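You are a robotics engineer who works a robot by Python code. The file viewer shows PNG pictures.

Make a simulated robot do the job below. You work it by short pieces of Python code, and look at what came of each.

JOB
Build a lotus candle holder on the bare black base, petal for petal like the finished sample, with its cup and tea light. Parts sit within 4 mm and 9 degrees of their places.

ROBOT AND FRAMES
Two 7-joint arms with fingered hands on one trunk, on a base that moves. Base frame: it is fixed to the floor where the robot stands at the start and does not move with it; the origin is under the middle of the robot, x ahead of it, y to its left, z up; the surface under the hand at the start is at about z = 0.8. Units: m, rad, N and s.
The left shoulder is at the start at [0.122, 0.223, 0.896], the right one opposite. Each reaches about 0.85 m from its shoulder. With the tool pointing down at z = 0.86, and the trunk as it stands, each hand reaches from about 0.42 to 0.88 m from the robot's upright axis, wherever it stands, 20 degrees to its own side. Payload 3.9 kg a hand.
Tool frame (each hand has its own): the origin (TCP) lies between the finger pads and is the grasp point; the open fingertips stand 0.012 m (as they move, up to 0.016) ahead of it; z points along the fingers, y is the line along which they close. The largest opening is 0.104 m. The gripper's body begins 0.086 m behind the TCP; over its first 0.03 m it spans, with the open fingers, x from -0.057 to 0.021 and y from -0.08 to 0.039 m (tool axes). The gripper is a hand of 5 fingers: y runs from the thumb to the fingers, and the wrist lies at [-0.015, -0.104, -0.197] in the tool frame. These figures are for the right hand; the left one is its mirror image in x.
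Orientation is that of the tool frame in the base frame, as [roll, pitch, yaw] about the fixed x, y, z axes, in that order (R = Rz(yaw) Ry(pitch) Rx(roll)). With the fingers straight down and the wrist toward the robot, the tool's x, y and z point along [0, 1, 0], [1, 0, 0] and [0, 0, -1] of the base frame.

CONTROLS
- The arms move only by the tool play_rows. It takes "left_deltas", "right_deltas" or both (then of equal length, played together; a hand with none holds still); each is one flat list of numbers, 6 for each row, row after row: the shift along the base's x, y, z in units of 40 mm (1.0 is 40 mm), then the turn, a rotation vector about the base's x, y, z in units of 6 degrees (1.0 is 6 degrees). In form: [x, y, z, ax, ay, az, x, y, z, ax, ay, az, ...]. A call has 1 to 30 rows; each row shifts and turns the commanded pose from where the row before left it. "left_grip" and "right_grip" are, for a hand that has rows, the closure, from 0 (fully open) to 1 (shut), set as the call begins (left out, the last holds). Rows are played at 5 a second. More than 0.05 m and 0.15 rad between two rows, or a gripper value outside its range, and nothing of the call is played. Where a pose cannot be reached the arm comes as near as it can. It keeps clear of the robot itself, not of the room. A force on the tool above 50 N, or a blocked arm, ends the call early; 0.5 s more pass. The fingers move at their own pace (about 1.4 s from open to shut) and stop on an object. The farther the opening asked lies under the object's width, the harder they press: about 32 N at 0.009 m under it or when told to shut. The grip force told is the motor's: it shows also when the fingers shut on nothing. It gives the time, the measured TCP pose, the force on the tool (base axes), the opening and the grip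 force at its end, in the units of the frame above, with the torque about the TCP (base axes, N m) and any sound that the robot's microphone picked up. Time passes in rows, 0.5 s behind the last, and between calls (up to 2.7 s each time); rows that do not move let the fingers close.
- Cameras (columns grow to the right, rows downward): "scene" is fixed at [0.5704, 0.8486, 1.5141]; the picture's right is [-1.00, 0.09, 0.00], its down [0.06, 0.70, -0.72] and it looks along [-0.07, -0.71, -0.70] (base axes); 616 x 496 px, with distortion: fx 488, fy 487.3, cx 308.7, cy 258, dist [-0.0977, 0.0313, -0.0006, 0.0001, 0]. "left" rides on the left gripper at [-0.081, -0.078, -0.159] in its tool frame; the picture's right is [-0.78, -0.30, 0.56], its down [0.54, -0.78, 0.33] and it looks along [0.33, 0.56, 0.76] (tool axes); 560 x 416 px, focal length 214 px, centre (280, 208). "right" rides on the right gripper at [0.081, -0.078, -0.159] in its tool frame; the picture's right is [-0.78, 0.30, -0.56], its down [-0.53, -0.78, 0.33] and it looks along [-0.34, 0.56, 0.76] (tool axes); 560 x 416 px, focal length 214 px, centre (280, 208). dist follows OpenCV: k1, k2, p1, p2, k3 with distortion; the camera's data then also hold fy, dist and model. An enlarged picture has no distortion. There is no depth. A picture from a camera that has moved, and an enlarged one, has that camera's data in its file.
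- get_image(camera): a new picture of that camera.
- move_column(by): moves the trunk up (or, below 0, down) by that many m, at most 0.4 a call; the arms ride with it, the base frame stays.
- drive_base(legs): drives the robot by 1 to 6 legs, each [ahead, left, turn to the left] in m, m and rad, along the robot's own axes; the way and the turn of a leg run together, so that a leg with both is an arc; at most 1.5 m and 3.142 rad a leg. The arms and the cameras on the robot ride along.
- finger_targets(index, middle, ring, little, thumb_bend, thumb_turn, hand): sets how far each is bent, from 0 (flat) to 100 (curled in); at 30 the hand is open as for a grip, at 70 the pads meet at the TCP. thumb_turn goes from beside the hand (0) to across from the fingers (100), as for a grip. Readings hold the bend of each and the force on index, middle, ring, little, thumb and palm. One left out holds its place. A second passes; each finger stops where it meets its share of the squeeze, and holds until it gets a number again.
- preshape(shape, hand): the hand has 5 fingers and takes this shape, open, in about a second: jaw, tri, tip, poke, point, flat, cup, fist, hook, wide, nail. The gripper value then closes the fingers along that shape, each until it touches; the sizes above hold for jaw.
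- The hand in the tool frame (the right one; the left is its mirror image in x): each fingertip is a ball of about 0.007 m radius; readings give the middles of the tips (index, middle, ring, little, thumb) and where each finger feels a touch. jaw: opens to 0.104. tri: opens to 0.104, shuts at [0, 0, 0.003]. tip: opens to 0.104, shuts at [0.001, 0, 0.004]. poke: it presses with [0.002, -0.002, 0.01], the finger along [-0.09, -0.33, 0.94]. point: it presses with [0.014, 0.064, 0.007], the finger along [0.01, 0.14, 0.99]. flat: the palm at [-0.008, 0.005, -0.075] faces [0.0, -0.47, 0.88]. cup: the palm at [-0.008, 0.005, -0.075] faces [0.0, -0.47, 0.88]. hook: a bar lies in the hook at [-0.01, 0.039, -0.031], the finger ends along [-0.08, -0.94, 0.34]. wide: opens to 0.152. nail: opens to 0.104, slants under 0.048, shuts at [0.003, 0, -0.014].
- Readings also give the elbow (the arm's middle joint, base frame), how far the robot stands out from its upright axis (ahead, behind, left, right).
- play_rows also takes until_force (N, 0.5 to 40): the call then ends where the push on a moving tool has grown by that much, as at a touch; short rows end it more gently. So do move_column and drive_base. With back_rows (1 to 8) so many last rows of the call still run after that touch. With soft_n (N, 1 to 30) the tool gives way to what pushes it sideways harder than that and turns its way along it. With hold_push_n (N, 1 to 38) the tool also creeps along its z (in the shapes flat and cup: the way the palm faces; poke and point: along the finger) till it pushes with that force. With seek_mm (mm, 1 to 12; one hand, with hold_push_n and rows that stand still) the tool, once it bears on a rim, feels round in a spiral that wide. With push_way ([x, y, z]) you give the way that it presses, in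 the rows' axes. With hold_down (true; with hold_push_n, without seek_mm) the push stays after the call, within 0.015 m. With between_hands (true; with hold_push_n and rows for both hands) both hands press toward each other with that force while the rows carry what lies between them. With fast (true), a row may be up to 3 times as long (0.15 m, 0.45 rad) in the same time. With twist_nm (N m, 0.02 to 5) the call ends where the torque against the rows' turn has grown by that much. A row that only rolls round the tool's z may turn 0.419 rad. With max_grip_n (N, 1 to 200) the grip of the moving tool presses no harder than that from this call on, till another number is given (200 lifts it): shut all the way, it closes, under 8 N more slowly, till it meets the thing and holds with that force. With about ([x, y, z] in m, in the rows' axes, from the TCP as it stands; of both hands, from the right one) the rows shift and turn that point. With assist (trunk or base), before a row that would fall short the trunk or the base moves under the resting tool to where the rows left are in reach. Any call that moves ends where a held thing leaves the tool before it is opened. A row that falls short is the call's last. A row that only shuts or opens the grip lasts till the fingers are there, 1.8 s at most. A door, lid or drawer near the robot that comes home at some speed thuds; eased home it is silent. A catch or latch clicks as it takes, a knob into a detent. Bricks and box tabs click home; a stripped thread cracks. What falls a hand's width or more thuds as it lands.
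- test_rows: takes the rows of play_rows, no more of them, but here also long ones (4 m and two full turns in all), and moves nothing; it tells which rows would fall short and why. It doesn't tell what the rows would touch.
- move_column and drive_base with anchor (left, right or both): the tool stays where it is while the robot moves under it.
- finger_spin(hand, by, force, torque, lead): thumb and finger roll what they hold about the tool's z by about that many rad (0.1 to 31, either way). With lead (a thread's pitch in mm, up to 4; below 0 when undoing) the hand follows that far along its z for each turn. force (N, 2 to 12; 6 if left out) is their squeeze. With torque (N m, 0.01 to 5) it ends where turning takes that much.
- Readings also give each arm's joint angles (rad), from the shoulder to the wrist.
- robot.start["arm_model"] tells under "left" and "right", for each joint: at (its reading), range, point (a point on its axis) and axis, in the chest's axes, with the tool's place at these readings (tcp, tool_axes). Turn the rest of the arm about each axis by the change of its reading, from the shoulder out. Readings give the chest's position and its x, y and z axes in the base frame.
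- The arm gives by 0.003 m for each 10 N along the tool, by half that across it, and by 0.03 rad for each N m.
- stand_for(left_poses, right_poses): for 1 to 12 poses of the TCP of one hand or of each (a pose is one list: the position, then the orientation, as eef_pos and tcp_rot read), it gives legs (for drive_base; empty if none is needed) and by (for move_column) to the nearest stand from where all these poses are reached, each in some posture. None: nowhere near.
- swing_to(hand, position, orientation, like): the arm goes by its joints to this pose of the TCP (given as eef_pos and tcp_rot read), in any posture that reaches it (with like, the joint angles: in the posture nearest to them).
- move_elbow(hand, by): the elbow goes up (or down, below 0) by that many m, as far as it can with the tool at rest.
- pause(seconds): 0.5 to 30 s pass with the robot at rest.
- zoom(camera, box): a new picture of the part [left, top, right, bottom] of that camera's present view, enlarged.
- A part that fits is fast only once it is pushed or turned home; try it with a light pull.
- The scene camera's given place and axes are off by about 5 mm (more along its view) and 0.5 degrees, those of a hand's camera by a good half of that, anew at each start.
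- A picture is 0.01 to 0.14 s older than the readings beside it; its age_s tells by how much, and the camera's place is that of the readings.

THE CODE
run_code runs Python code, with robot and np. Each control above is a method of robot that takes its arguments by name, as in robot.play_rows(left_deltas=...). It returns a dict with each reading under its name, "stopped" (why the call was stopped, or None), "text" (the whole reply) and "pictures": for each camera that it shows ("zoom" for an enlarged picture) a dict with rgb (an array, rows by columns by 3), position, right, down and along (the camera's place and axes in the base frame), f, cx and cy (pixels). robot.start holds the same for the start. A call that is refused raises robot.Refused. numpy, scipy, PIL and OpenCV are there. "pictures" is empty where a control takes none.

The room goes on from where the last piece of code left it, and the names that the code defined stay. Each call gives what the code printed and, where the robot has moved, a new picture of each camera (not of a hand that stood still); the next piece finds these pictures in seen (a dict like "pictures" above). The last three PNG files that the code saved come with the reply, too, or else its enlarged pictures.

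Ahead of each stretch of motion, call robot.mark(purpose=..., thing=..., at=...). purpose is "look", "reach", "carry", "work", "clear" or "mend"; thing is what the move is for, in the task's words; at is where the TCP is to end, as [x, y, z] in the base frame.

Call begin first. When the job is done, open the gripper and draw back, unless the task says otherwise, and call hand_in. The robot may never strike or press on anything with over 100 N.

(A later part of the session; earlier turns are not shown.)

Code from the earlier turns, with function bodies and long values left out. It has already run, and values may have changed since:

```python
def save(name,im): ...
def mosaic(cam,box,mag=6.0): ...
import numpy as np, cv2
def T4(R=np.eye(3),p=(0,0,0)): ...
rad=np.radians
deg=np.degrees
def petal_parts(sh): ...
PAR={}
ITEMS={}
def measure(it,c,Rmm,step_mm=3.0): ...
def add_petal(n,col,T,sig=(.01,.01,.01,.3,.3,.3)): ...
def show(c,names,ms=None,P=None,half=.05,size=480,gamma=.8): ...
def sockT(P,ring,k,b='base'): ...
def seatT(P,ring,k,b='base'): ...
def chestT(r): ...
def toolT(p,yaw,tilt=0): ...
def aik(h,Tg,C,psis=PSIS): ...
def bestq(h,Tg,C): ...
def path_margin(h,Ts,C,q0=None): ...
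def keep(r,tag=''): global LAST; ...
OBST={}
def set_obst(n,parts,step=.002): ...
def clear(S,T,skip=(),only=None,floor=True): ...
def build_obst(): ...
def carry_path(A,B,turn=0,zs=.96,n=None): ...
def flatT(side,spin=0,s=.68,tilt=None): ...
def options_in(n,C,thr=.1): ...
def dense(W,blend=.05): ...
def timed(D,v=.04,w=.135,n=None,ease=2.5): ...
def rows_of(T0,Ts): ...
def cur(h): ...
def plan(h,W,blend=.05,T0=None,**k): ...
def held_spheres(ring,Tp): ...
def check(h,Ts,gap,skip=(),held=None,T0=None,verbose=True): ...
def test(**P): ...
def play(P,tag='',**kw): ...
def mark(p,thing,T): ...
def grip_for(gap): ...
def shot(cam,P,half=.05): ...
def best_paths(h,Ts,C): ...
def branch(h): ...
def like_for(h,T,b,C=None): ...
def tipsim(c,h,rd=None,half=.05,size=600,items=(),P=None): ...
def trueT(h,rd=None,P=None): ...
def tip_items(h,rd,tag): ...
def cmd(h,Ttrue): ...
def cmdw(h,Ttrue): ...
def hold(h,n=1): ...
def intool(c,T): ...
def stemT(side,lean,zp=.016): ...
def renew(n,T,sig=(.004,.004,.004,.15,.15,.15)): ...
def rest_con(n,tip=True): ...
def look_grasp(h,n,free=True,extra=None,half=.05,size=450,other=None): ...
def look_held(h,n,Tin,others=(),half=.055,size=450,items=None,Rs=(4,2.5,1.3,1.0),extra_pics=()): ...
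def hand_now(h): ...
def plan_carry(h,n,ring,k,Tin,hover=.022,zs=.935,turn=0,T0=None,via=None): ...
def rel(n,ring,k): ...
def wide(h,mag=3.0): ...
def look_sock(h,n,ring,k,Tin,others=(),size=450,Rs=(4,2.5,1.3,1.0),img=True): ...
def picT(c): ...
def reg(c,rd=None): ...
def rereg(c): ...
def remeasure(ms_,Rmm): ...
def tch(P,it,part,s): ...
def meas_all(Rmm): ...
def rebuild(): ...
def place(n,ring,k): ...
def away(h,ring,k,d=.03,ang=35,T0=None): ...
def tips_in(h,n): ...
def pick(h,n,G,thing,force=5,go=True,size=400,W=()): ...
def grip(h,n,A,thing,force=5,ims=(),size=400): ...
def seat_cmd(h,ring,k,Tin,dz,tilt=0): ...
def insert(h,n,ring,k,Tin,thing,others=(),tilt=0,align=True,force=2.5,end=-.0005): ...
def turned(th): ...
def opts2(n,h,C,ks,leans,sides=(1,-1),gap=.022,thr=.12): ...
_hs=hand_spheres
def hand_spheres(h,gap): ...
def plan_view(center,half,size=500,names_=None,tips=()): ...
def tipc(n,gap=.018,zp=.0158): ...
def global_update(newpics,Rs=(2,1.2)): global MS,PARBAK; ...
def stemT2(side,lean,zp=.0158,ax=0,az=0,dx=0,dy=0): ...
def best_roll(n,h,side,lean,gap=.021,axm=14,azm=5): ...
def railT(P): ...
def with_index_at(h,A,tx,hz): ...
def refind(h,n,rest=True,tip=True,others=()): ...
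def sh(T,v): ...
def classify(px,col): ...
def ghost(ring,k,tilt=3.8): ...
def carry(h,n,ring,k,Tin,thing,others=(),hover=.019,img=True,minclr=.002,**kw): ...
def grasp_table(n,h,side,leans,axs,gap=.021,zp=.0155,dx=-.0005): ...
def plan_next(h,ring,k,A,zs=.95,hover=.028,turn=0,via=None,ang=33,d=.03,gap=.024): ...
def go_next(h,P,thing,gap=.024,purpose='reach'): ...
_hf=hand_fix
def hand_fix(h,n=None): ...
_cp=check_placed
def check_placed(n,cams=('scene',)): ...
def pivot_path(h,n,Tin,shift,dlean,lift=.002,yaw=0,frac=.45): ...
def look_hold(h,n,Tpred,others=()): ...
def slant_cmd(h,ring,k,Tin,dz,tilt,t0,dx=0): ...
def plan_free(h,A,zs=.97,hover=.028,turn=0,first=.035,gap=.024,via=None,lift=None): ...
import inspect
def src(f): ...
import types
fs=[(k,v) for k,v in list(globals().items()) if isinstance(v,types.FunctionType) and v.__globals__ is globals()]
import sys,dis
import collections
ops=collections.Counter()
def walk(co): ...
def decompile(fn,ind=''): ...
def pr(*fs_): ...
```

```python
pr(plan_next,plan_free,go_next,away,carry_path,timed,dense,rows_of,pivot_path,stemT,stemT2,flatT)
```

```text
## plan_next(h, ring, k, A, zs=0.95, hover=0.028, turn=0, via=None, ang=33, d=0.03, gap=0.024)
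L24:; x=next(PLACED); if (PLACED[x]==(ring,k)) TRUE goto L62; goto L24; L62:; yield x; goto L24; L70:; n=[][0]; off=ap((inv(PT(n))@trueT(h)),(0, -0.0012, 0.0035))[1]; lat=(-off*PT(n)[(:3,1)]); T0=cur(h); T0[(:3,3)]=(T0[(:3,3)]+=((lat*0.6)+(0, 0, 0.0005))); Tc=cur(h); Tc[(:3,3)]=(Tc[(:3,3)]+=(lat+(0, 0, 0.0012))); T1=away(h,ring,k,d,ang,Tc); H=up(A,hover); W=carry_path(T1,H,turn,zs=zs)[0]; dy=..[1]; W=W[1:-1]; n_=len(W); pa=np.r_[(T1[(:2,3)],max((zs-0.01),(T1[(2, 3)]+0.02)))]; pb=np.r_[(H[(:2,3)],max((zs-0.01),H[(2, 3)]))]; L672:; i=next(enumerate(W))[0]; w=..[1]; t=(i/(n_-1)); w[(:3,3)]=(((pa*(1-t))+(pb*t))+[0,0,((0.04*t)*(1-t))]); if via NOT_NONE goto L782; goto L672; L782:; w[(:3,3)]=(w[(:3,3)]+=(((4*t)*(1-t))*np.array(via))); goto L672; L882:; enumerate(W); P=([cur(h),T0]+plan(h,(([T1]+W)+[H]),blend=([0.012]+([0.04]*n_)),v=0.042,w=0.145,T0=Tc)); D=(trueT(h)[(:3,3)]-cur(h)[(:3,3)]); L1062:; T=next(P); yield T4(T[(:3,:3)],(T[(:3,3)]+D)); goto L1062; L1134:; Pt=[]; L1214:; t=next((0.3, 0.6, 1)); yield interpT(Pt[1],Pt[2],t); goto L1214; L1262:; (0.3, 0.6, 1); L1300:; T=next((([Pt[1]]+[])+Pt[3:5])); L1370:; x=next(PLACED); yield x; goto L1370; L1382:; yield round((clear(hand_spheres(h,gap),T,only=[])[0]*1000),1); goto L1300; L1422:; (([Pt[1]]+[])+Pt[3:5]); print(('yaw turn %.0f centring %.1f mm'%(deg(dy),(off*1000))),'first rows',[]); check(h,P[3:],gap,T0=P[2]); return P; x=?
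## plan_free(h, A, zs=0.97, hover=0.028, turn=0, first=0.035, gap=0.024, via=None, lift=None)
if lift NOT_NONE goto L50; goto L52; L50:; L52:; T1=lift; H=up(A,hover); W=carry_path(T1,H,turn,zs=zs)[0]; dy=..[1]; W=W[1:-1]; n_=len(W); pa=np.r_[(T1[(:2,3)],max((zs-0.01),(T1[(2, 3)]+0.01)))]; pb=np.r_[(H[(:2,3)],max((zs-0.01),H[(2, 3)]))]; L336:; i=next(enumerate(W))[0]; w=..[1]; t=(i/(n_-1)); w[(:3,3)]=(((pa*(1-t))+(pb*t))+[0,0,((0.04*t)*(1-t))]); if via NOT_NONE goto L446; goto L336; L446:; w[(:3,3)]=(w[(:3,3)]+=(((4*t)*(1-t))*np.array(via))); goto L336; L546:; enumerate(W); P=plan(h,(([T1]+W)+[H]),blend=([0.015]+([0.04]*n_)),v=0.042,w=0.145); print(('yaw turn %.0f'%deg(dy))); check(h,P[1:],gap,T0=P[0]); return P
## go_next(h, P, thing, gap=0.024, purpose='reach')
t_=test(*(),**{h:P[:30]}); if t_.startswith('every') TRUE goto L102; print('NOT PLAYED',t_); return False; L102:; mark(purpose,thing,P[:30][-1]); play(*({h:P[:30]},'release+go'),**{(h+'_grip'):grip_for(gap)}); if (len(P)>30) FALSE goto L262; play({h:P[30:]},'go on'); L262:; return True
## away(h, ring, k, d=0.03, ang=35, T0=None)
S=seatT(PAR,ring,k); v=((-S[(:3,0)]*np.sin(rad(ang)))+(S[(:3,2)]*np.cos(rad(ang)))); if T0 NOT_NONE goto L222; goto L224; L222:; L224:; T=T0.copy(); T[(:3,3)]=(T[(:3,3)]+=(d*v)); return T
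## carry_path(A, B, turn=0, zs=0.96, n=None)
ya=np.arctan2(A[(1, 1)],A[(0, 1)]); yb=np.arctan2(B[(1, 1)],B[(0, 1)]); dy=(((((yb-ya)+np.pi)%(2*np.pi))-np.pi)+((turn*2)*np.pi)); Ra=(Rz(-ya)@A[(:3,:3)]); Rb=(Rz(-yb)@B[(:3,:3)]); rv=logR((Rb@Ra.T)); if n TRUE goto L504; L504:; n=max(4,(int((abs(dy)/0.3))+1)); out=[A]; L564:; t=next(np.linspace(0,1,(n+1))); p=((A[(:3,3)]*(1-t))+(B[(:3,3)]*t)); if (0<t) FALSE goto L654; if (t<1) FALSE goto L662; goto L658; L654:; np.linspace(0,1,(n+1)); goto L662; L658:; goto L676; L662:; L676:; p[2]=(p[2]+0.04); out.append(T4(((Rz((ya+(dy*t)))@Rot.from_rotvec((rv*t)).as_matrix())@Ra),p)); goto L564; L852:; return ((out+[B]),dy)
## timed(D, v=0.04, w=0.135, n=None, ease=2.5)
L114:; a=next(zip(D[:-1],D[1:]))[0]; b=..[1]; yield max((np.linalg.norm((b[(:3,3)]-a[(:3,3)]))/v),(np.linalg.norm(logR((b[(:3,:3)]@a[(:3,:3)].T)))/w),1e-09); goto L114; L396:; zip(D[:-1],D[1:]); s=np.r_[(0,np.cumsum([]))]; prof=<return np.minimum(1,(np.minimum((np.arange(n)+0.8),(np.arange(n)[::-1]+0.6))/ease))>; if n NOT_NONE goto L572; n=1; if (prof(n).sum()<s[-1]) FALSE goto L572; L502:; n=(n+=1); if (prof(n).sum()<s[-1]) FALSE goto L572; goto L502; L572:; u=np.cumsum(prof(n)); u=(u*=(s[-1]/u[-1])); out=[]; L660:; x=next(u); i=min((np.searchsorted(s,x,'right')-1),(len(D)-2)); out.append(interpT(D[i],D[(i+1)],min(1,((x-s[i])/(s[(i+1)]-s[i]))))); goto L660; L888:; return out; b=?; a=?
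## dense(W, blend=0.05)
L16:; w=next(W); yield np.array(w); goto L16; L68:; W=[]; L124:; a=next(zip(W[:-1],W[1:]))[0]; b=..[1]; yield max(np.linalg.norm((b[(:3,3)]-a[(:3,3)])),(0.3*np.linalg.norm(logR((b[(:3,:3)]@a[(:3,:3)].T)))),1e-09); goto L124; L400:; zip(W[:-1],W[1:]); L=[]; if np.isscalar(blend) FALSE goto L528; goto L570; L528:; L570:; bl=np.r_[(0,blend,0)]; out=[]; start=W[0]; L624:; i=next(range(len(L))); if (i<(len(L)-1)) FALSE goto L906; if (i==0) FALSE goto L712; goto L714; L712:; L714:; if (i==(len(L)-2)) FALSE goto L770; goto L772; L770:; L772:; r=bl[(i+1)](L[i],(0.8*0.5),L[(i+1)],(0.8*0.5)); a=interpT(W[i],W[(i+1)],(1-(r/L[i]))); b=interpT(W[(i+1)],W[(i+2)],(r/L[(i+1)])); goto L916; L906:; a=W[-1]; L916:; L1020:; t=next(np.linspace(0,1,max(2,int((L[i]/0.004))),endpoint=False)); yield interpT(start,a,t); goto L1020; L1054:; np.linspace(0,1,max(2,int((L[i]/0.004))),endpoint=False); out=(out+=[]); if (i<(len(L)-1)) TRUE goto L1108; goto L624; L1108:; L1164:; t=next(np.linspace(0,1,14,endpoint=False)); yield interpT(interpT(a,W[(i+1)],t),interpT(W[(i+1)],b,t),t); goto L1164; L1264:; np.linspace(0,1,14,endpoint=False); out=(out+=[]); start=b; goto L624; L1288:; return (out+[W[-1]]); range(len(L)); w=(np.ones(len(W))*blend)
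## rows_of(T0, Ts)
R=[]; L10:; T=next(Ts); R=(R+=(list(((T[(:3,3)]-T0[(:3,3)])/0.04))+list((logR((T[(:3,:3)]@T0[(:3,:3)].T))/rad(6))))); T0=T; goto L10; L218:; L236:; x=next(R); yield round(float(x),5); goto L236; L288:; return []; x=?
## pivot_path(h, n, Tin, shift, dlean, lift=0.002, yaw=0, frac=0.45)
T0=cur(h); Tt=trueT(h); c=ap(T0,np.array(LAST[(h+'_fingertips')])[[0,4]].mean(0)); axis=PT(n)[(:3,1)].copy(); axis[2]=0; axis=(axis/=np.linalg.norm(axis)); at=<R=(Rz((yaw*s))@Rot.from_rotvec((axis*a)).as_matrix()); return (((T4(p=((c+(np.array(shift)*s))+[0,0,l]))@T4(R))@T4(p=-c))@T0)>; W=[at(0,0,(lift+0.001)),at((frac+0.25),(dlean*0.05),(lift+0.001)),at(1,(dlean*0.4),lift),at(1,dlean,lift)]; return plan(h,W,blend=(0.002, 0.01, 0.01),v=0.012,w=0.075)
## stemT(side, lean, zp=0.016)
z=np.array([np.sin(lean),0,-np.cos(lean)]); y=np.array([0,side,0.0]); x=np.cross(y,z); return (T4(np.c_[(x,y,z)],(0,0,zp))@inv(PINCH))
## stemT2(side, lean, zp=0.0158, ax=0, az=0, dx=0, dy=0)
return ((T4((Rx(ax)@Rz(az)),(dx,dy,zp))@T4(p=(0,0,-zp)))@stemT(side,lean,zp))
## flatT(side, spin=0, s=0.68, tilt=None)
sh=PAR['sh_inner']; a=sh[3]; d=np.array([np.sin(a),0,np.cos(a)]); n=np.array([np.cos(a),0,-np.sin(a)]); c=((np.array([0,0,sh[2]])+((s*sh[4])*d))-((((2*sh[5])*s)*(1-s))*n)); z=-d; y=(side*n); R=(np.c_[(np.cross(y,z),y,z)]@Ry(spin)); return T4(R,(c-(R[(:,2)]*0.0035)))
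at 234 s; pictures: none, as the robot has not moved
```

```python
pr(clear,hand_spheres,_hs,hand_now,held_spheres,set_obst,build_obst,tips_in,trueT,cmdw,cmd,options_in)
```

```text
## clear(S, T, skip=(), only=None, floor=True)
P=ap(T,S[(:,:3)]); if floor FALSE goto L150; goto L152; L150:; L152:; best=(1, ''); L194:; n=next(OBST.items())[0]; tr_=..[1]; if (n in skip) TRUE goto L230; if only NONE goto L234; if (n not in only) FALSE goto L234; L230:; goto L194; L234:; if ((np.linalg.norm(np.maximum(0,np.maximum((tr_.mins-P),(P-tr_.maxes))),axis=1)-S[(:,3)]).min()>min(best[0],0.05)) FALSE goto L510; goto L194; L510:; d=(tr_.query(P)[0]-S[(:,3)]).min(); if (d<best[0]) TRUE goto L618; goto L194; L618:; best=(d,n); goto L194; L628:; OBST.items(); return best
## hand_spheres(h, gap)
S=seg((-0.01, -0.085, -0.165),(-0.081, -0.078, -0.159),0.012,0.01,6); if (h=='right') FALSE goto L78; S[(:,0)]=(S[(:,0)]*=-1); L78:; return np.vstack([_hs(h,gap),S])
## hand_spheres(h, gap)
yi=((gap/2)+0.007); yt=((-gap/2)-0.0085); mi=np.array((0, 0.036, -0.078)); ti=np.array([0,yi,0.004]); di=(ti+[0,(0.005-(0.06*max(0,(gap-0.04)))),-0.018]); pi_=(((mi*0.4)+(di*0.6))+(0, 0.004, 0)); mt=np.array((0, -0.036, -0.085)); tt=np.array([0,yt,0.003]); dt=(tt+[0,(-0.01+(0.15*gap)),-0.02]); pt=(((mt*0.5)+(dt*0.5))+(0, -0.004, 0)); S=[seg(ti,di,0.0066,0.008,5),seg(tt,dt,0.0077,0.009,5),seg(di,pi_,0.0085,0.01,4),seg(pi_,mi,0.01,0.011,5),seg(dt,pt,0.0095,0.012,4),seg(pt,mt,0.012,0.017,4)]; L524:; m=next((((0.013, 0.036, -0.08), (0.012, 0.032, -0.029), (0.011, 0.008, -0.031), (0.009, -0.004, -0.047)), ((0.028, 0.031, -0.08), (0.028, 0.022, -0.033), (0.027, 0, -0.038), (0.025, -0.007, -0.055)), ((0.044, 0.02, -0.08), (0.043, 0.012, -0.042), (0.04, -0.004, -0.048), (0.036, -0.008, -0.062))))[0]; p=..[1]; d=..[2];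 t=..[3]; S=(S+=[seg(m,p,0.01,0.0095,5),seg(p,d,0.0095,0.008,3),seg(d,t,0.008,0.007,2)]); goto L524; L632:; (((0.013, 0.036, -0.08), (0.012, 0.032, -0.029), (0.011, 0.008, -0.031), (0.009, -0.004, -0.047)), ((0.028, 0.031, -0.08), (0.028, 0.022, -0.033), (0.027, 0, -0.038), (0.025, -0.007, -0.055)), ((0.044, 0.02, -0.08), (0.043, 0.012, -0.042), (0.04, -0.004, -0.048), (0.036, -0.008, -0.062))); L640:; x=next((-0.003, 0.017, 0.037)); S.append(seg((x,0.018,-0.098),(((x*0.6)+0.006),-0.06,-0.14),0.022,0.03,5)); goto L640; L734:; (-0.003, 0.017, 0.037); S.append(seg((0.015, -0.06, -0.14),(0.015, -0.104, -0.197),0.04,0.055,3)); S.append(np.array([(-0.081, -0.078, -0.159, 0.025)])); S=np.vstack(S); if (h=='right') FALSE goto L964; S[(:,0)]=(S[(:,0)]*=-1); L964:; return S
## hand_now(h)
S=hand_spheres(h,0.011); return S
## held_spheres(ring, Tp)
L84:; p=next(petal_parts(PAR[('sh_'+ring)])); yield cloud(p,0.004); goto L84; L118:; petal_parts(PAR[('sh_'+ring)]); P=np.vstack([]); return np.c_[(ap(Tp,P),np.zeros(len(P)))]; p=?
## set_obst(n, parts, step=0.002)
L56:; p=next(parts); yield cloud(p,step); goto L56; L88:; OBST[n]=cKDTree(np.vstack([])); return None; p=?
## build_obst()
L24:; n=next((LOOSE+['cup','tea'])); set_obst(n,ITEMS[n]['fn'](PAR)); goto L24; L98:; (LOOSE+['cup','tea']); L154:; n=next((SAMP+['d_samp'])); yield ITEMS[n]['fn'](PAR); goto L154; L208:; (SAMP+['d_samp']); set_obst('sample',(sum([],[])+[(cylv(0.022,0.03,0.022,0.085)+PAR['samp'][:3])]),0.003); L348:; n=next((SOCK+['d_base'])); yield ITEMS[n]['fn'](PAR); goto L348; L402:; (SOCK+['d_base']); L436:; r_=next(((0.056, 0.027), (0.037, 0.037), (0.004, 0.048)))[0]; z=..[1]; yield (cylv(r_,0,r_,z)+PAR['base'][:3]); goto L436; L502:; ((0.056, 0.027), (0.037, 0.037), (0.004, 0.048)); set_obst('base',(sum([],[])+[]));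 L570:; n=next(RAILS); yield ITEMS[n]['fn'](PAR); goto L570; L624:; set_obst('rails',sum([],[]),0.003); L680:; sy=next((-1, 1)); yield ap(trayT(),(boxv(0.49,0.01,0,0.046)+[0.128,(sy*0.3875),0])); goto L680; L772:; (-1, 1); set_obst('walls',[],0.003); b=np.array([0.761,-0.12]); a=np.array([0.7275,0.005]); set_obst('sign',[ap(T4(Rz(rad(15.4)),np.r_[((((a+b)/2)+[0.002,0]),PAR['tray'])]),boxv(0.006,0.132,0,0.051))]); return None; n=?
## tips_in(h, n)
return (ap((inv(PT(n))@trueT(h)),np.array(LAST[(h+'_fingertips')])[[0,4]])*1000)
## trueT(h, rd=None, P=None)
if rd TRUE goto L30; L30:; rd=LAST; if P TRUE goto L90; L90:; return (tcpT(rd,h)@Tv(PAR[hid(h,rd)]))
## cmdw(h, Ttrue)
D=cur(h); Tt=trueT(h); o=Ttrue.copy(); o[(:3,3)]=(o[(:3,3)]+=(D[(:3,3)]-Tt[(:3,3)])); o[(:3,:3)]=((Ttrue[(:3,:3)]@Tt[(:3,:3)].T)@D[(:3,:3)]); return o
## cmd(h, Ttrue)
return ((Ttrue@inv(trueT(h)))@cur(h))
## options_in(n, C, thr=0.1)
res=[]; L10:; h=next(('left', 'right')); L22:; side=next((1, -1)); G=flatT(side); A=(PT(n)@G); if (bestq(h,A,C)[1]<thr) FALSE goto L120; goto L22; L120:; L142:; k=next(range(6)); B=(seatT(PAR,'inner',k)@G); if (bestq(h,B,C)[1]<thr) FALSE goto L230; goto L142; L230:; P=carry_path(A,B,zs=1.0)[0]; dy=..[1]; m=path_margin(h,P,C); if (m<thr) FALSE goto L408; if (abs(dy)>2) FALSE goto L408; P=carry_path(A,B,-np.sign(dy),zs=1.0)[0]; dy=..[1]; m=path_margin(h,P,C); L408:; if (m>=thr) TRUE goto L422; goto L142; L422:; res.append((h,side,0,k,round(m,2),int(deg(dy)))); goto L142; L526:; range(6); goto L22; L536:; (1, -1); goto L10; L546:; ('left', 'right'); return res
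at 234 s; pictures: none, as the robot has not moved
```

```python
pr(hand_fix,_hf,renew,add_petal,show,tipsim,look_hold,sockT,seatT,petal_parts)
for n in ['cup','tea']: print(n,PAR[n],{k:v for k,v in ITEMS[n].items() if k!='fn'}); print(decompile(ITEMS[n]['fn']))
print(ITEMS.keys()); print(OBST.keys())
for k in ['geo','seat','sh_inner','sh_mid','sh_outer','base','samp','tray']: print(k,PAR[k])
```

```text
if ms TRUE goto L438; L438:; L440:; m=next([]); if (m['c'] is c) TRUE goto L466; goto L440; L466:; if (m['it']['name'] in names) TRUE goto L494; goto L440; L494:; L572:; q=next(((((m['q']-[cc['cx'],cc['cy']])*k['f'])/cc['f'])+[k['cx'],k['cy']])); cv2.circle(im,(int((q[0]*16)),int((q[1]*16))),20,(255, 0, 0),-1,cv2.LINE_AA,4); goto L572; L728:; ((((m['q']-[cc['cx'],cc['cy']])*k['f'])/cc['f'])+[k['cx'],k['cy']]); goto L440; L736:; return im; n=?
## tipsim(c, h, rd=None, half=0.05, size=600, items=(), P=None)
if rd TRUE goto L30; L30:; rd=LAST; T=tcpT(rd,h); if P NOT_NONE goto L108; goto L110; L108:; L110:; k=NULL(pcorr(c),T[(:3,3)],P,half,size); im=(255*((k['rgb']/255.0)**0.7)).astype(np.uint8); L290:; p=next(zip(np.array(rd[(h+'_fingertips')])[[0,4]],(0.007, 0.007)))[0]; rr=..[1]; draw_parts(im,k,[(ap(T,p)+(rr*Rot.random(300,random_state=1).apply((1, 0, 0))))],proj,(255, 0, 0)); goto L290; L442:; zip(np.array(rd[(h+'_fingertips')])[[0,4]],(0.007, 0.007)); L450:; n=next(items); draw_parts(im,k,ITEMS[n]['fn'](PAR),proj,(0, 255, 255)); goto L450; L536:; return im
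## look_hold(h, n, Tpred, others=())
hand_fix(h); renew(n,Tpred,(0.003, 0.003, 0.003, 0.15, 0.15, 0.15)); it=ITEMS[n]; L112:; c=next(((h,'scene')+tuple(others))); yield shot(c,ap(PT(n),(0.012, 0, 0.025)),0.05); goto L112; L190:; ((h,'scene')+tuple(others)); pics=[]; L202:; Rmm=next((6, 4, 2.5, 1.3, 1)); L244:; m=next(<L12:; c=next(.0); if c NOT_NONE goto L26; goto L12; L26:; yield measure(it,c,Rmm,2); goto L12; L62:; return None>(pics)); if m TRUE goto L266; goto L244; L266:; if (len(m['I'])>=6) TRUE goto L306; goto L244; L306:; yield m; goto L244; L314:; <L12:; c=next(.0); if c NOT_NONE goto L26; goto L12; L26:; yield measure(it,c,Rmm,2); goto L12; L62:; return None>(pics); m1=[]; solve(m1,[it['name']],3,scale=(Rmm/4),extra=[]); goto L202; L366:; (6, 4, 2.5, 1.3, 1); Tn=(inv(trueT(h))@PT(n)); G_=inv(Tn); L640:; m=next(m1); yield (m['c']['name'],len(m['I']),round(float(np.median(abs(mres(m,PAR)))),2)); goto L640; L816:; print(('lean %.1f'%deg(np.arctan2(G_[(0, 2)],-G_[(2, 2)]))),'tips',tips_in(h,n).round(1).tolist(),[]); L870:; c=next(pics); if c NOT_NONE goto L884; goto L870; L884:; yield tipsim(c,h,half=0.045,items=[n],size=400,P=ap(PT(n),(0.01, 0, 0.025))); goto L870; L958:; save('a.png',hcat([])); return Tn; c=?
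## sockT(P, ring, k, b='base')
i=RING.index(ring); if (ring=='mid') FALSE goto L78; goto L80; L78:; L80:; a=NULL((60*k),(30+0)); return ((baseT(P[b])@T4(Rz(a)))@T4(p=(P['geo'][i],0,P['geo'][(3+i)])))
## seatT(P, ring, k, b='base')
i=RING.index(ring); return (sockT(P,ring,k,b)@T4(p=(0,0,(P['seat'][i]-P['geo'][(3+i)]))))
## petal_parts(sh)
ws=sh[:7][0]; ts=..[1]; Ls=..[2]; a=..[3]; Lb=..[4]; k=..[5]; tb=..[6]; w=sh[7:16]; L80:; z=next((0, 1)); L92:; x=next((-1, 1)); L104:; y=next((-1, 1)); yield [((x*ts)/2),((y*ws)/2),(z*Ls)]; goto L104; L148:; (-1, 1); goto L92; L156:; (-1, 1); goto L80; L164:; (0, 1); stem=np.array([]); d=np.array([np.sin(a),0,np.cos(a)]); n=np.array([np.cos(a),0,-np.sin(a)]); c=((np.array([0,0,Ls])+((ST[(:,None)]*Lb)*d))-((((4*k)*ST)*(1-ST))[(:,None)]*n)); L652:; sy=next((-1, 1)); L664:; sn=next((-1, 1)); yield ((c+((sy*w[(:,None)])*np.array((0, 1, 0))))+(((sn*tb)/2)*n)); goto L664; L778:; (-1, 1); goto L652; L786:; (-1, 1); bl=np.vstack([]); return [stem,bl]; y=?; x=?; z=?
cup [0.4249 0.3551 0.0212 0.0348 0.0133 0.0153] {'name': 'cup', 'col': None, 'deps': ['cup', 'tray']}
return [(cylv(P['cup'][2],(P['cup'][3]-P['cup'][4]),P['cup'][2],P['cup'][3])+np.r_[(P['cup'][:2],P['tray'])]),(cylv(P['cup'][5],0,P['cup'][5],(P['cup'][3]-P['cup'][4]))+np.r_[(P['cup'][:2],P['tray'])])]
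tea [0.3774 0.2201 0.0183 0.0156] {'name': 'tea', 'col': None, 'deps': ['tea', 'tray']}
return [(cylv(P['tea'][2],0,P['tea'][2],P['tea'][3])+np.r_[(P['tea'][:2],P['tray'])])]
dict_keys(['P1', 'P2', 'P3', 'P4', 'P5', 'P6', 'G1', 'G2', 'G3', 'B1', 'B2', 'B3', 'Y1', 'Y2', 'Y3', 'W1', 'W2', 'W3', 's_outer0', 's_outer1', 's_outer2', 's_outer3', 's_outer4', 's_outer5', 's_mid0', 's_mid1', 's_mid2', 's_mid3', 's_mid4', 's_mid5', 's_inner0', 's_inner1', 's_inner2', 's_inner3', 's_inner4', 's_inner5', 'd_base', 'd_samp', 'x_outer0', 'x_outer1', 'x_outer2', 'x_outer3', 'x_outer4', 'x_outer5', 'x_mid0', 'x_mid1', 'x_mid2', 'x_mid3', 'x_mid4', 'x_mid5', 'x_inner0', 'x_inner1', 'x_inner2', 'x_inner3', 'x_inner4', 'x_inner5', 'cup', 'tea', 'rail0-1-1', 'rail0-11', 'rail01-1', 'rail011', 'rail1-1-1', 'rail1-11', 'rail11-1', 'rail111', 'rail2-1-1', 'rail2-11', 'rail21-1', 'rail211', 'sign', 'wall0', 'wall1', 'tip_a_left_0', 'tip_a_left_4', 'tip_a_right_0', 'tip_a_right_4', 'tip_b_left_0', 'tip_b_left_4', 'G1_t', 'G1_v1', 'tip_2_left_0', 'tip_2_left_4', 'tip_3_left_0', 'tip_3_left_4', 'G1_v4', 'tip_5_left_0', 'tip_5_left_4', 'G1_v6', 'tip_7_left_0', 'tip_7_left_4', 'G1_v8', 'tip_9_left_0', 'tip_9_left_4', 'G1_v10', 'tip_11_left_0', 'tip_11_left_4', 'tip_11_right_0', 'tip_11_right_4', 'G1_v12', 'G1_v13', 'G1_v14', 'G1_v15', 'G1_v16', 'G1_v17', 'tip_18_left_0', 'tip_18_left_4', 'tip_19_left_0', 'tip_19_left_4', 'tip_20_left_0', 'tip_20_left_4', 'B1_v21', 'B1_v22', 'B1_v23', 'B1_v24', 'B1_v25', 'tip_26_left_0', 'tip_26_left_4', 'tip_27_left_0', 'tip_27_left_4', 'tip_28_left_0', 'tip_28_left_4', 'G2_v29', 'tip_30_right_0', 'tip_30_right_4', 'G1_v31', 'B1_v32', 'G2_v33', 'G2_v34', 'G2_v35', 'G2_v36', 'tip_37_right_0', 'tip_37_right_4', 'tip_38_left_0', 'tip_38_left_4', 'tip_39_right_0', 'tip_39_right_4',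 'G1_v40', 'B1_v41', 'G2_v42', 'tip_43_right_0', 'tip_43_right_4', 'tip_44_right_0', 'tip_44_right_4', 'B3_v45', 'B3_v46', 'tip_47_right_0', 'tip_47_right_4', 'B3_v48', 'B3_v49', 'tip_50_right_0', 'tip_50_right_4', 'B3_v51', 'tip_52_right_0', 'tip_52_right_4', 'B3_v53', 'tip_54_right_0', 'tip_54_right_4', 'B3_v55', 'B3_v56', 'B3_v57', 'B3_v58', 'B3_v59', 'tip_60_right_0', 'tip_60_right_4', 'tip_61_right_0', 'tip_61_right_4', 'tip_62_right_0', 'tip_62_right_4', 'tip_63_right_0', 'tip_63_right_4', 'G3_v64', 'G3_v65', 'G3_v66', 'G3_v67', 'tip_68_right_0', 'tip_68_right_4', 'tip_69_right_0', 'tip_69_right_4', 'tip_70_right_0', 'tip_70_right_4', 'B2_v71', 'G1_v72', 'B1_v73', 'G2_v74', 'B3_v75', 'G3_v76', 'tip_77_right_0', 'tip_77_right_4', 'B2_v78', 'B2_v79', 'B2_v80', 'tip_81_right_0', 'tip_81_right_4', 'B2_v82', 'tip_83_left_0', 'tip_83_left_4', 'tip_84_left_0', 'tip_84_left_4', 'tip_85_left_0', 'tip_85_left_4', 'tip_86_left_0', 'tip_86_left_4', 'P4_v87', 'P4_v88', 'P4_v89', 'P4_v90', 'P4_v91', 'B2_v92', 'tip_93_left_0', 'tip_93_left_4', 'tip_94_right_0', 'tip_94_right_4', 'P4_v95', 'B2_v96', 'tip_97_left_0', 'tip_97_left_4', 'tip_98_left_0', 'tip_98_left_4', 'P2_v99', 'P2_v100', 'P2_v101', 'P2_v102', 'P2_v103', 'tip_104_left_0', 'tip_104_left_4', 'tip_105_left_0', 'tip_105_left_4', 'tip_106_left_0', 'tip_106_left_4', 'P1_v107', 'tip_108_left_0', 'tip_108_left_4', 'P1_v109', 'P1_v110', 'P1_v111', 'P1_v112', 'P1_v113', 'P1_v114', 'tip_115_left_0', 'tip_115_left_4', 'P1_v116', 'tip_117_right_0', 'tip_117_right_4', 'B2_v118', 'tip_119_left_0', 'tip_119_left_4', 'tip_120_left_0', 'tip_120_left_4', 'tip_121_right_0', 'tip_121_right_4', 'B2_v122', 'tip_123_left_0', 'tip_123_left_4', 'tip_124_left_0', 'tip_124_left_4', 'tip_125_left_0', 'tip_125_left_4', 'P3_v126', 'P3_v127', 'P3_v128',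 'P3_v129'])
dict_keys(['P5', 'P6', 'Y1', 'Y2', 'Y3', 'W1', 'W2', 'W3', 'cup', 'tea', 'sample', 'base', 'rails', 'walls', 'sign', 'G1', 'B1', 'G2', 'B3', 'G3', 'B2', 'P4', 'P2', 'P1', 'P3'])
geo [0.066  0.0455 0.0285 0.0296 0.0395 0.0496 0.0106 0.0196 0.0122 0.0778 0.0168]
seat [0.0188 0.0289 0.0384]
sh_inner [0.0139 0.0047 0.0228 0.3423 0.0486 0.0015 0.0018 0.0079 0.0102 0.0123 0.0134 0.0132 0.0119 0.0094 0.0053 0.0004]
sh_mid [0.0139 0.0048 0.023  0.6548 0.0579 0.0023 0.0021 0.0088 0.0149 0.0182 0.0197 0.0195 0.0176 0.0139 0.0079 0.0007]
sh_outer [0.0139 0.0048 0.0226 1.0034 0.0628 0.0029 0.002  0.0083 0.0172 0.0215 0.0235 0.0234 0.0211 0.0168 0.0096 0.0008]
base [0.4262 0.0863 0.809  0.268 ]
samp [ 0.6709  0.136   0.809  -0.2443]
tray [0.809]
at 234 s; pictures: none, as the robot has not moved
```

```python
c=reg(mosaic('scene',(150,100,500,400),3.0))
save('a.png',(255*((c['rgb']/255.)**0.8)).astype(np.uint8))
print(c['rgb'].shape)
pr(hand_fix,_hf,renew,add_petal,reg,mosaic,measure)
print(LAST.keys())
```

```text
(926, 1073, 3)
## hand_fix(h, n=None)
FIXED.add(hid(h)); return _hf(h,n)
## hand_fix(h, n=None, others=())
W=[wide(h)]; pics=[]; if n FALSE goto L232; pics=[shot(h,ap(PT(n),(0.012, 0, 0.025)),0.05),shot('scene',((cur(h)[(:3,3)]+ap(PT(n),(0.012, 0, 0.025)))/2),0.055)]; L232:; known=(((list(ONTRAY)+SAMP)+SOCK)+list(PLACED)); VER[0]=(VER[0]+=1); tips=tip_items(h,LAST,str(VER[0])); L426:; Rmm=next((2.5, 1.5, 1.0)); L468:; m=next(<L12:; x=next(.0); L24:; c=next(W); yield measure(ITEMS[x],c,Rmm,3); goto L24; L80:; goto L12; L88:; return None>(known)); if m TRUE goto L490; goto L468; L490:; if (len(m['I'])>=6) TRUE goto L530; goto L468; L530:; yield m; goto L468; L538:; <L12:; x=next(.0); L24:; c=next(W); yield measure(ITEMS[x],c,Rmm,3); goto L24; L80:; goto L12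; L88:; return None>(known); m0=[]; if n FALSE goto L800; L622:; m=next((measure(ITEMS[n],pics[0],Rmm,1.5))); if m TRUE goto L644; goto L622; L644:; yield m; goto L622; L652:; (measure(ITEMS[n],pics[0],Rmm,1.5)); m0=(m0+=[]); if pics[1] NONE goto L800; L716:; m=next(<L12:; t=next(.0); yield measure(ITEMS[t],pics[1],Rmm); goto L12; L72:; return None>(tips)); if m TRUE goto L738; goto L716; L738:; if (len(m['I'])>=6) TRUE goto L778; goto L716; L778:; yield m; goto L716; L786:; <L12:; t=next(.0); yield measure(ITEMS[t],pics[1],Rmm); goto L12; L72:; return None>(tips); m0=(m0+=[]); L800:; r=solve(m0,[hid(h)],2,scale=(Rmm/4),extra=[]); goto L426; L856:; (2.5, 1.5, 1.0); L1058:; m=next(m0); if any(<L12:; p=next(.0); yield (m['c'] is p); goto L12; L40:; return None>(pics)) TRUE goto L1120; goto L1058; L1120:; yield (m['it']['name'][-6:],m['c']['name'][0],len(m['I']),round(float(np.median(abs(mres(m,PAR)))),2)); goto L1058; L1318:; print('hand',h,('res %.2f n %d'%r[:2]),'off',(PAR[hid(h)][:3]*1000).round(1),'sd',(r[2][hid(h)][:3]*1000).round(2),[]); return pics; m=?
## renew(n, T, sig=(0.004, 0.004, 0.004, 0.15, 0.15, 0.15))
VER[0]=(VER[0]+=1); nm=('%s_v%d'%(n,VER[0])); ITEMS[n]=add_petal(nm,ITEMS[n]['col'],T,sig); return nm
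## add_petal(n, col, T, sig=(0.01, 0.01, 0.01, 0.3, 0.3, 0.3))
setpar(n,np.zeros(6),np.array(sig)); ty=('sh_'+TYPE[col]); it=dict(name=n,col=col,T0=T.copy(),deps=[n,ty]); it['T']=<return (it['T0']@Tv(P[n]))>; it['fn']=<L42:; p=next(petal_parts(P[ty])); yield ap(it['T'](P),p); goto L42; L94:; petal_parts(P[ty]); return []; p=?>; ITEMS[n]=it; return it
## reg(c, rd=None)
if (c['name']=='scene') FALSE goto L34; c['pid']=None; return c; L34:; if rd TRUE goto L62; L62:; rd=LAST; h=c['name']; c['T']=tcpT(rd,h); c['pid']=hid(h,rd); return rereg(c)
## mosaic(cam, box, mag=6.0)
if (cam=='scene') FALSE goto L18; goto L20; L18:; L20:; W=(560, 416)[0]; H=..[1]; th=(H/mag); tw=(W/mag); l=box[0]; t=..[1]; r=..[2]; b=..[3]; nx=max(1,int(np.ceil((((r-l)-4)/(tw-4))))); ny=max(1,int(np.ceil((((b-t)-4)/(th-4))))); tiles=[]; L280:; j=next(range(ny)); L308:; i=next(range(nx)); if (nx>1) FALSE goto L354; goto L356; L354:; L356:; x=(((r-l)-tw)+((i/(nx-1))*0.5)); if (ny>1) FALSE goto L406; goto L408; L406:; L408:; y=(((b-t)-th)+((j/(ny-1))*0.5)); x=min(max(x,0),(W-tw)); y=min(max(y,0),(H-th)); tiles.append(robot.zoom(camera=cam,box=[int(round(x)),int(round(y)),int(round((x+tw))),int(round((y+th)))])['pictures']['zoom']); goto L308; L764:; goto L280; L772:; if (cam=='scene') FALSE goto L792; goto L794; L792:; L794:; f=(214*mag); L846:; z=next(tiles); yield [((0-z['cx'])/z['f']),((0-z['cy'])/z['f'])]; goto L846; L912:; lo=np.min([],0); L976:; z=next(tiles); yield [(((z['rgb'].shape[1]-1)-z['cx'])/z['f']),(((z['rgb'].shape[0]-1)-z['cy'])/z['f'])]; goto L976; L1118:; hi=np.max([],0); cx=(-lo*f)[0]; cy=..[1]; w=(((hi-lo)*f).astype(int)+1)[0]; h=..[1]; acc=np.zeros((h,w,3),np.float32); wt=np.zeros((h,w),np.float32); L1380:; z=next(tiles); s=(f/z['f']); M=np.array([[s,0,(cx-(s*z['cx']))],[0,s,(cy-(s*z['cy']))]]);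 hh=z['rgb'].shape[:2][0]; ww=..[1]; m=np.minimum.outer(np.minimum(np.arange(hh),np.arange(hh)[::-1]),np.minimum(np.arange(ww),np.arange(ww)[::-1])).astype(np.float32); m=np.clip(m,0.01,12); mm=cv2.warpAffine(m,M,(w,h),flags=cv2.INTER_LINEAR); acc=(acc+=(cv2.warpAffine(z['rgb'],M,(w,h),flags=cv2.INTER_CUBIC,borderMode=cv2.BORDER_REPLICATE)*mm[(Ellipsis, None)])); wt=(wt+=mm); goto L1380; L2186:; L2204:; k=next(('position', 'right', 'down', 'along')); yield k:tiles[0][k]; goto L2204; L2232:; ('position', 'right', 'down', 'along'); out={}; out.update(f=f,cx=cx,cy=cy,rgb=np.clip((acc/np.maximum(wt,1e-06)[(Ellipsis, None)]),0,255).astype(np.uint8),name=cam); return out; range(nx); z=range(ny)
## measure(it, c, Rmm, step_mm=3.0)
cc=pcorr(c); parts=it['fn'](PAR); V=np.vstack(parts); d=((V.mean(0)-cc['position'])@cc['along']); if (d<0.03) FALSE goto L166; return None; L166:; pxmm=((cc['f']/d)/1000); s=sil_samples(cc,parts,proj,((step_mm*pxmm)*it.get('stepk',1))); if s NOT_NONE goto L272; return None; L272:; I=s[0]; J=..[1]; t=..[2]; q=..[3]; N=..[4]; if ('sel' in it) FALSE goto L360; k=it['sel'](I,J); I=(I[k],J[k],t[k],q[k],N[k])[0]; J=..[1]; t=..[2]; q=..[3]; N=..[4]; L360:; if (len(I)==0) FALSE goto L392; return None; L392:; keep=np.ones(len(I),bool); dist=np.linalg.norm((V.mean(0)-cc['position'])); L602:; on=next(it.get('occ',[])); L652:; p=next(ITEMS[on]['fn'](PAR)); if (ITEMS[on] is it) TRUE goto L800; if (np.linalg.norm((p.mean(0)-cc['position']))>(dist+0.003)) FALSE goto L804; L800:; goto L652; L804:; if (((p-cc['position'])@cc['along']).min()<0.02) FALSE goto L872; goto L652; L872:; eq=ConvexHull(proj(cc,p),qhull_options='QJ').equations; keep=(keep&=(((q@eq[(:,:2)].T)+eq[(:,2)]).max(1)>(1.0*pxmm))); goto L652; L1052:; ITEMS[on]['fn'](PAR); goto L602; L1060:; it.get('occ',[]);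 e=find_edges(cc,q,N,max(2,(Rmm*pxmm)),it['col'],it.get('avoid',('hand',))); keep=(keep&=np.isfinite(e)); if (keep.sum()<3) FALSE goto L1246; return None; L1246:; return dict(it=it,c=c,I=I[keep],J=J[keep],t=t[keep],q=(q+(e[(:,None)]*N))[keep],N=N[keep],pxmm=pxmm,n0=len(I))
dict_keys(['stopped', 'text', 'time_s', 'left_eef_pos', 'left_tcp_rot', 'left_force', 'left_moment', 'left_width', 'left_grasp_force', 'left_shape', 'left_bend', 'left_finger forces', 'left_fingertips', 'left_touch', 'left_joint angles', 'left_elbow', 'right_eef_pos', 'right_tcp_rot', 'right_force', 'right_moment', 'right_width', 'right_grasp_force', 'right_shape', 'right_bend', 'right_finger forces', 'right_fingertips', 'right_joint angles', 'right_elbow', "left joints allow a turn about the tool's z of", 'trunk travel left (down, up)', 'robot x, y, heading', 'stands out', 'chest position', 'chest axes', 'stops so far', 'stopped in row 7 (left hand)', 'pictures'])
at 234 s; pictures: a.png
```

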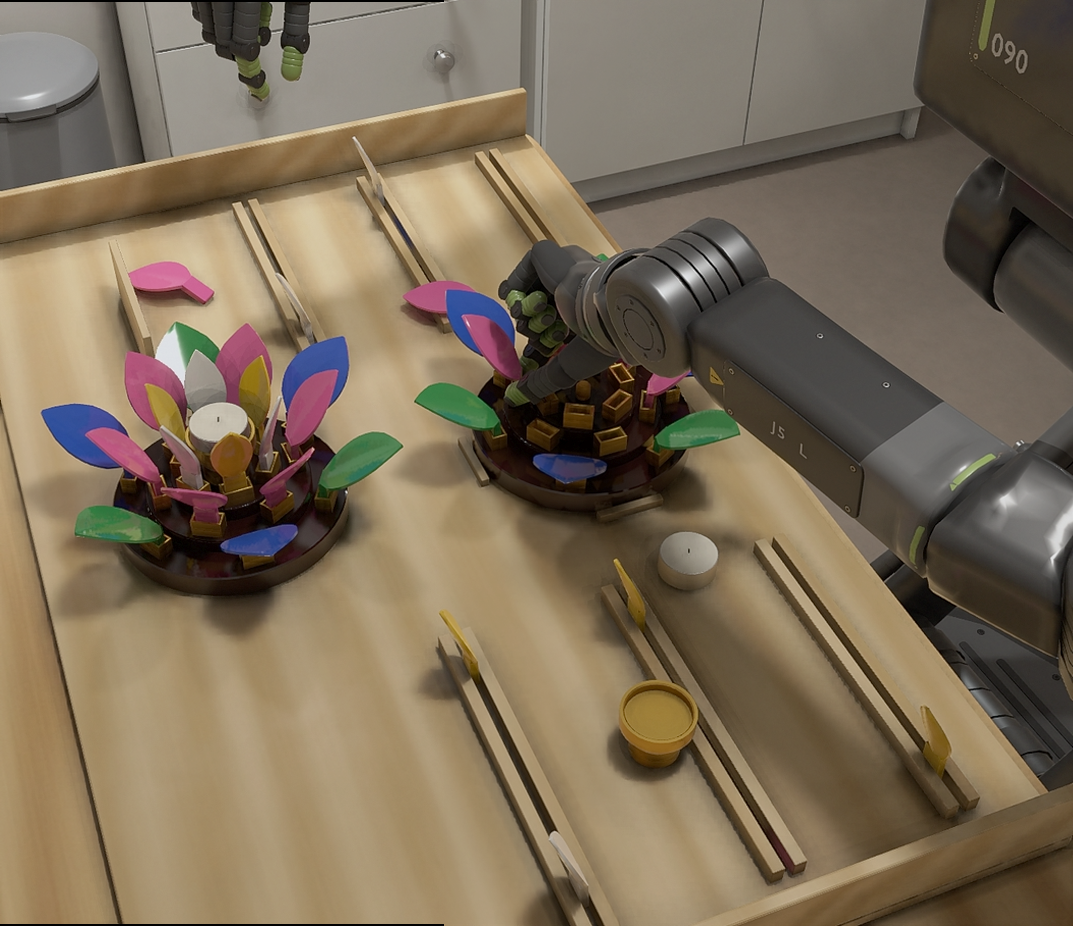

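```python
pr(toolT,bestq,path_margin,branch,test,tip_items)
C=chestT(LAST)
print(LAST['left_joint angles'],LAST['right_joint angles'],branch('left'),branch('right'))
def downT(p,yaw):
    y=np.array([np.cos(yaw),np.sin(yaw),0]); z=np.array([0,0,-1.]); return T4(np.c_[np.cross(y,z),y,z],p)
pts={'cup':(0.425,0.355,0.84),'cupH':(0.425,0.355,0.93),'ctr':(0.4262,0.0863,0.877),'ctrH':(0.4262,0.0863,0.94),'tea':(0.378,0.22,0.825)}
for yaw in range(-150,151,15):
    s='%4d '%yaw
    for k,p in pts.items():
        d=aik('left',downT(p,rad(yaw)),C)
        s+=' | %s %s'%(k,np.round(d[1].max(1),2) if d is not None else None)
    print(s)
print('now yaw',deg(np.arctan2(cur('left')[1,1],cur('left')[0,1])))
```

```text
## toolT(p, yaw, tilt=0)
y=np.array([np.cos(yaw),np.sin(yaw),0]); z=np.array((0, 0, -1.0)); x=np.cross(y,z); return T4((np.c_[(x,y,z)]@Ry(tilt)),p)
## bestq(h, Tg, C)
r=aik(h,Tg,C); if r NOT_NONE goto L34; return (None, -1); L34:; i=np.unravel_index(np.argmax(r[1]),r[1].shape); return (r[0][i],r[1][i])
## path_margin(h, Ts, C, q0=None)
val=None; L10:; T=next(Ts); r=aik(h,T,C); if r NOT_NONE goto L52; return -1; L52:; Q=r[0]; mg=..[1]; _=..[2]; if val NOT_NONE goto L308; val=mg.copy(); if q0 NONE goto L306; d=np.abs((Q-q0)).max(-1); val=np.where((d<=(d.min()+0.1)),np.maximum(mg,0.3),-1); L306:; goto L704; L308:; new=np.full(mg.shape,-1.0); L396:; s=next(range(-2,3)); ok=(np.abs((np.roll(Qp,s,1)-Q)).max(-1)<0.9); new=np.maximum(new,np.where(ok,np.roll(val,s,1),-1)); goto L396; L658:; range(-2,3); val=np.minimum(new,mg); L704:; Qp=Q; goto L10; L714:; return val.max()
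## branch(h)
Q=aik(h,cur(h),chestT(LAST))[0]; mg=..[1]; _=..[2]; d=np.abs((Q-LAST[(h+'_joint angles')])).max(-1); return int(d.min(1).argmin())
## test(**P)
L82:; h=next(P.items())[0]; Ts=..[1]; yield (h+'_deltas'):rows_of(cur(h),Ts); goto L82; L146:; P.items(); r=robot.test_rows(*(),**{}); return r['text']; Ts=?; h=?
## tip_items(h, rd, tag)
T=tcpT(rd,h); out=[]; hn=hid(h,rd); L56:; f=next(((0, 1), (4, -1)))[0]; sg=..[1]; n=('tip_%s_%s_%d'%(tag,h,f)); p=np.array(rd[(h+'_fingertips')][f]); if (h=='left') FALSE goto L184; goto L186; L184:; L186:; mir=NULL(1,[-1,1,1]); good=((SPH[(:,2)]>0.1)&((SPH[(:,1)]*sg)<0.35)); ITEMS[n]=dict(name=n,col='tip',avoid=(),deps=[('tip%d'%f),hn],stepk=0.3,fn=<return [ap((T@Tv(P[hn])),((p+(P[('tip%d'%f)][:3]*mir))+(P[('tip%d'%f)][3]*SPH)))]>,sel=<return (good[I]&good[J])>); out.append(n); goto L56; L390:; return out
[1.234, 0.492, -1.456, 1.888, 1.363, -0.702, -1.063] [2.196, 1.321, -2.161, 1.719, -1.133, 0.833, 2.761] 3 2
-150  | cup [-0.18 -0.18  0.4   0.4 ] | cupH [-0.09 -0.09  0.31  0.31] | ctr [-0.52 -0.52  0.45  0.45] | ctrH [-0.51 -0.51  0.45  0.44] | tea [-0.24 -0.24  0.57  0.57]
-135  | cup [-0.13 -0.13  0.48  0.48] | cupH [-0.05 -0.05  0.38  0.37] | ctr [-0.43 -0.43  0.55  0.55] | ctrH [-0.42 -0.42  0.55  0.55] | tea [-0.17 -0.17  0.66  0.66]
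-120  | cup [-0.1  -0.1   0.58  0.55] | cupH [0.   0.   0.48 0.44] | ctr [-0.36 -0.36  0.64  0.64] | ctrH [-0.34 -0.34  0.64  0.64] | tea [-0.13 -0.13  0.76  0.76]
-105  | cup [-0.03 -0.03  0.67  0.62] | cupH [0.06 0.06 0.61 0.52] | ctr [-0.29 -0.29  0.72  0.72] | ctrH [-0.27 -0.27  0.72  0.72] | tea [-0.07 -0.07  0.76  0.76]
 -90  | cup [ 0.02 -0.01  0.79  0.74] | cupH [0.13 0.12 0.74 0.64] | ctr [-0.25 -0.25  0.65  0.78] | ctrH [-0.21 -0.21  0.66  0.77] | tea [-0.05 -0.05  0.66  0.66]
 -75  | cup [0.08 0.03 0.91 0.86] | cupH [0.19 0.16 0.86 0.75] | ctr [-0.21 -0.21  0.37  0.67] | ctrH [-0.17 -0.17  0.43  0.66] | tea [-0.   -0.    0.55  0.55]
 -60  | cup [0.13 0.08 0.74 0.8 ] | cupH [0.23 0.23 0.68 0.75] | ctr [-0.2  -0.2   0.16  0.57] | ctrH [-0.15 -0.15  0.17  0.55] | tea [0.02 0.02 0.36 0.45]
 -45  | cup [0.16 0.15 0.42 0.68] | cupH [0.29 0.29 0.35 0.64] | ctr [-0.21 -0.21  0.49  0.49] | ctrH [-0.16 -0.16  0.47  0.47] | tea [0.02 0.02 0.35 0.35]
 -30  | cup [0.03 0.16 0.29 0.58] | cupH [0.15 0.33 0.11 0.53] | ctr [-0.22 -0.22  0.43  0.43] | ctrH [-0.19 -0.19  0.41  0.41] | tea [0.01 0.01 0.27 0.27]
 -15  | cup [0.17 0.17 0.49 0.49] | cupH [0.32 0.32 0.42 0.44] | ctr [-0.29 -0.29  0.41  0.41] | ctrH [-0.25 -0.25  0.39  0.39] | tea [-0.01 -0.01  0.22  0.22]
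   0  | cup [0.16 0.16 0.42 0.42] | cupH [0.3  0.3  0.37 0.37] | ctr [-0.36 -0.36  0.42  0.42] | ctrH [-0.33 -0.33  0.4   0.4 ] | tea [-0.09 -0.09  0.19  0.19]
  15  | cup [0.11 0.11 0.39 0.39] | cupH [0.25 0.25 0.34 0.34] | ctr [-0.43 -0.43  0.46  0.46] | ctrH [-0.42 -0.42  0.44  0.44] | tea [-0.14 -0.14  0.2   0.2 ]
  30  | cup [0.06 0.06 0.39 0.39] | cupH [0.18 0.18 0.33 0.33] | ctr [-0.51 -0.51  0.41  0.41] | ctrH [-0.5  -0.5   0.43  0.43] | tea [-0.2  -0.2   0.24  0.24]
  45  | cup [0.01 0.01 0.42 0.42] | cupH [0.13 0.13 0.37 0.37] | ctr [-0.58 -0.58  0.33  0.33] | ctrH [-0.58 -0.58  0.33  0.33] | tea [-0.25 -0.25  0.3   0.3 ]
  60  | cup [-0.06 -0.06  0.48  0.48] | cupH [0.07 0.07 0.43 0.43] | ctr [-0.64 -0.64  0.25  0.25] | ctrH [-0.65 -0.65  0.27  0.27] | tea [-0.32 -0.32  0.39  0.32]
  75  | cup [-0.09 -0.09  0.42  0.42] | cupH [-0.01 -0.01  0.4   0.4 ] | ctr [-0.7 -0.7  0.2  0.2] | ctrH [-0.7  -0.7   0.22  0.22] | tea [-0.34 -0.34  0.4   0.19]
  90  | cup [-0.14 -0.14  0.37  0.37] | cupH [-0.05 -0.05  0.35  0.35] | ctr [-0.74 -0.74  0.17  0.09] | ctrH [-0.74 -0.74  0.18  0.14] | tea [-0.38 -0.38  0.39  0.03]
 105  | cup [-0.18 -0.18  0.38  0.22] | cupH [-0.09 -0.09  0.34  0.29] | ctr [-0.77 -0.77  0.14  0.01] | ctrH [-0.77 -0.77  0.14  0.06] | tea [-0.4  -0.4   0.37 -0.  ]
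 120  | cup [-0.2  -0.2   0.33  0.09] | cupH [-0.13 -0.13  0.29  0.17] | ctr [-0.78 -0.78  0.13 -0.  ] | ctrH [-0.78 -0.78  0.13 -0.01] | tea [-0.4  -0.4   0.37  0.04]
 135  | cup [-0.22 -0.22  0.32  0.02] | cupH [-0.15 -0.15  0.28  0.07] | ctr [-0.78 -0.78  0.14  0.13] | ctrH [-0.78 -0.78  0.13  0.11] | tea [-0.4  -0.4   0.37  0.18]
 150  | cup [-0.24 -0.24  0.33 -0.01] | cupH [-0.16 -0.16  0.25 -0.02] | ctr [-0.76 -0.76  0.16  0.16] | ctrH [-0.76 -0.76  0.15  0.15] | tea [-0.38 -0.38  0.4   0.31]
now yaw -104.90325764577535
at 234 s; pictures: none, as the robot has not moved
```

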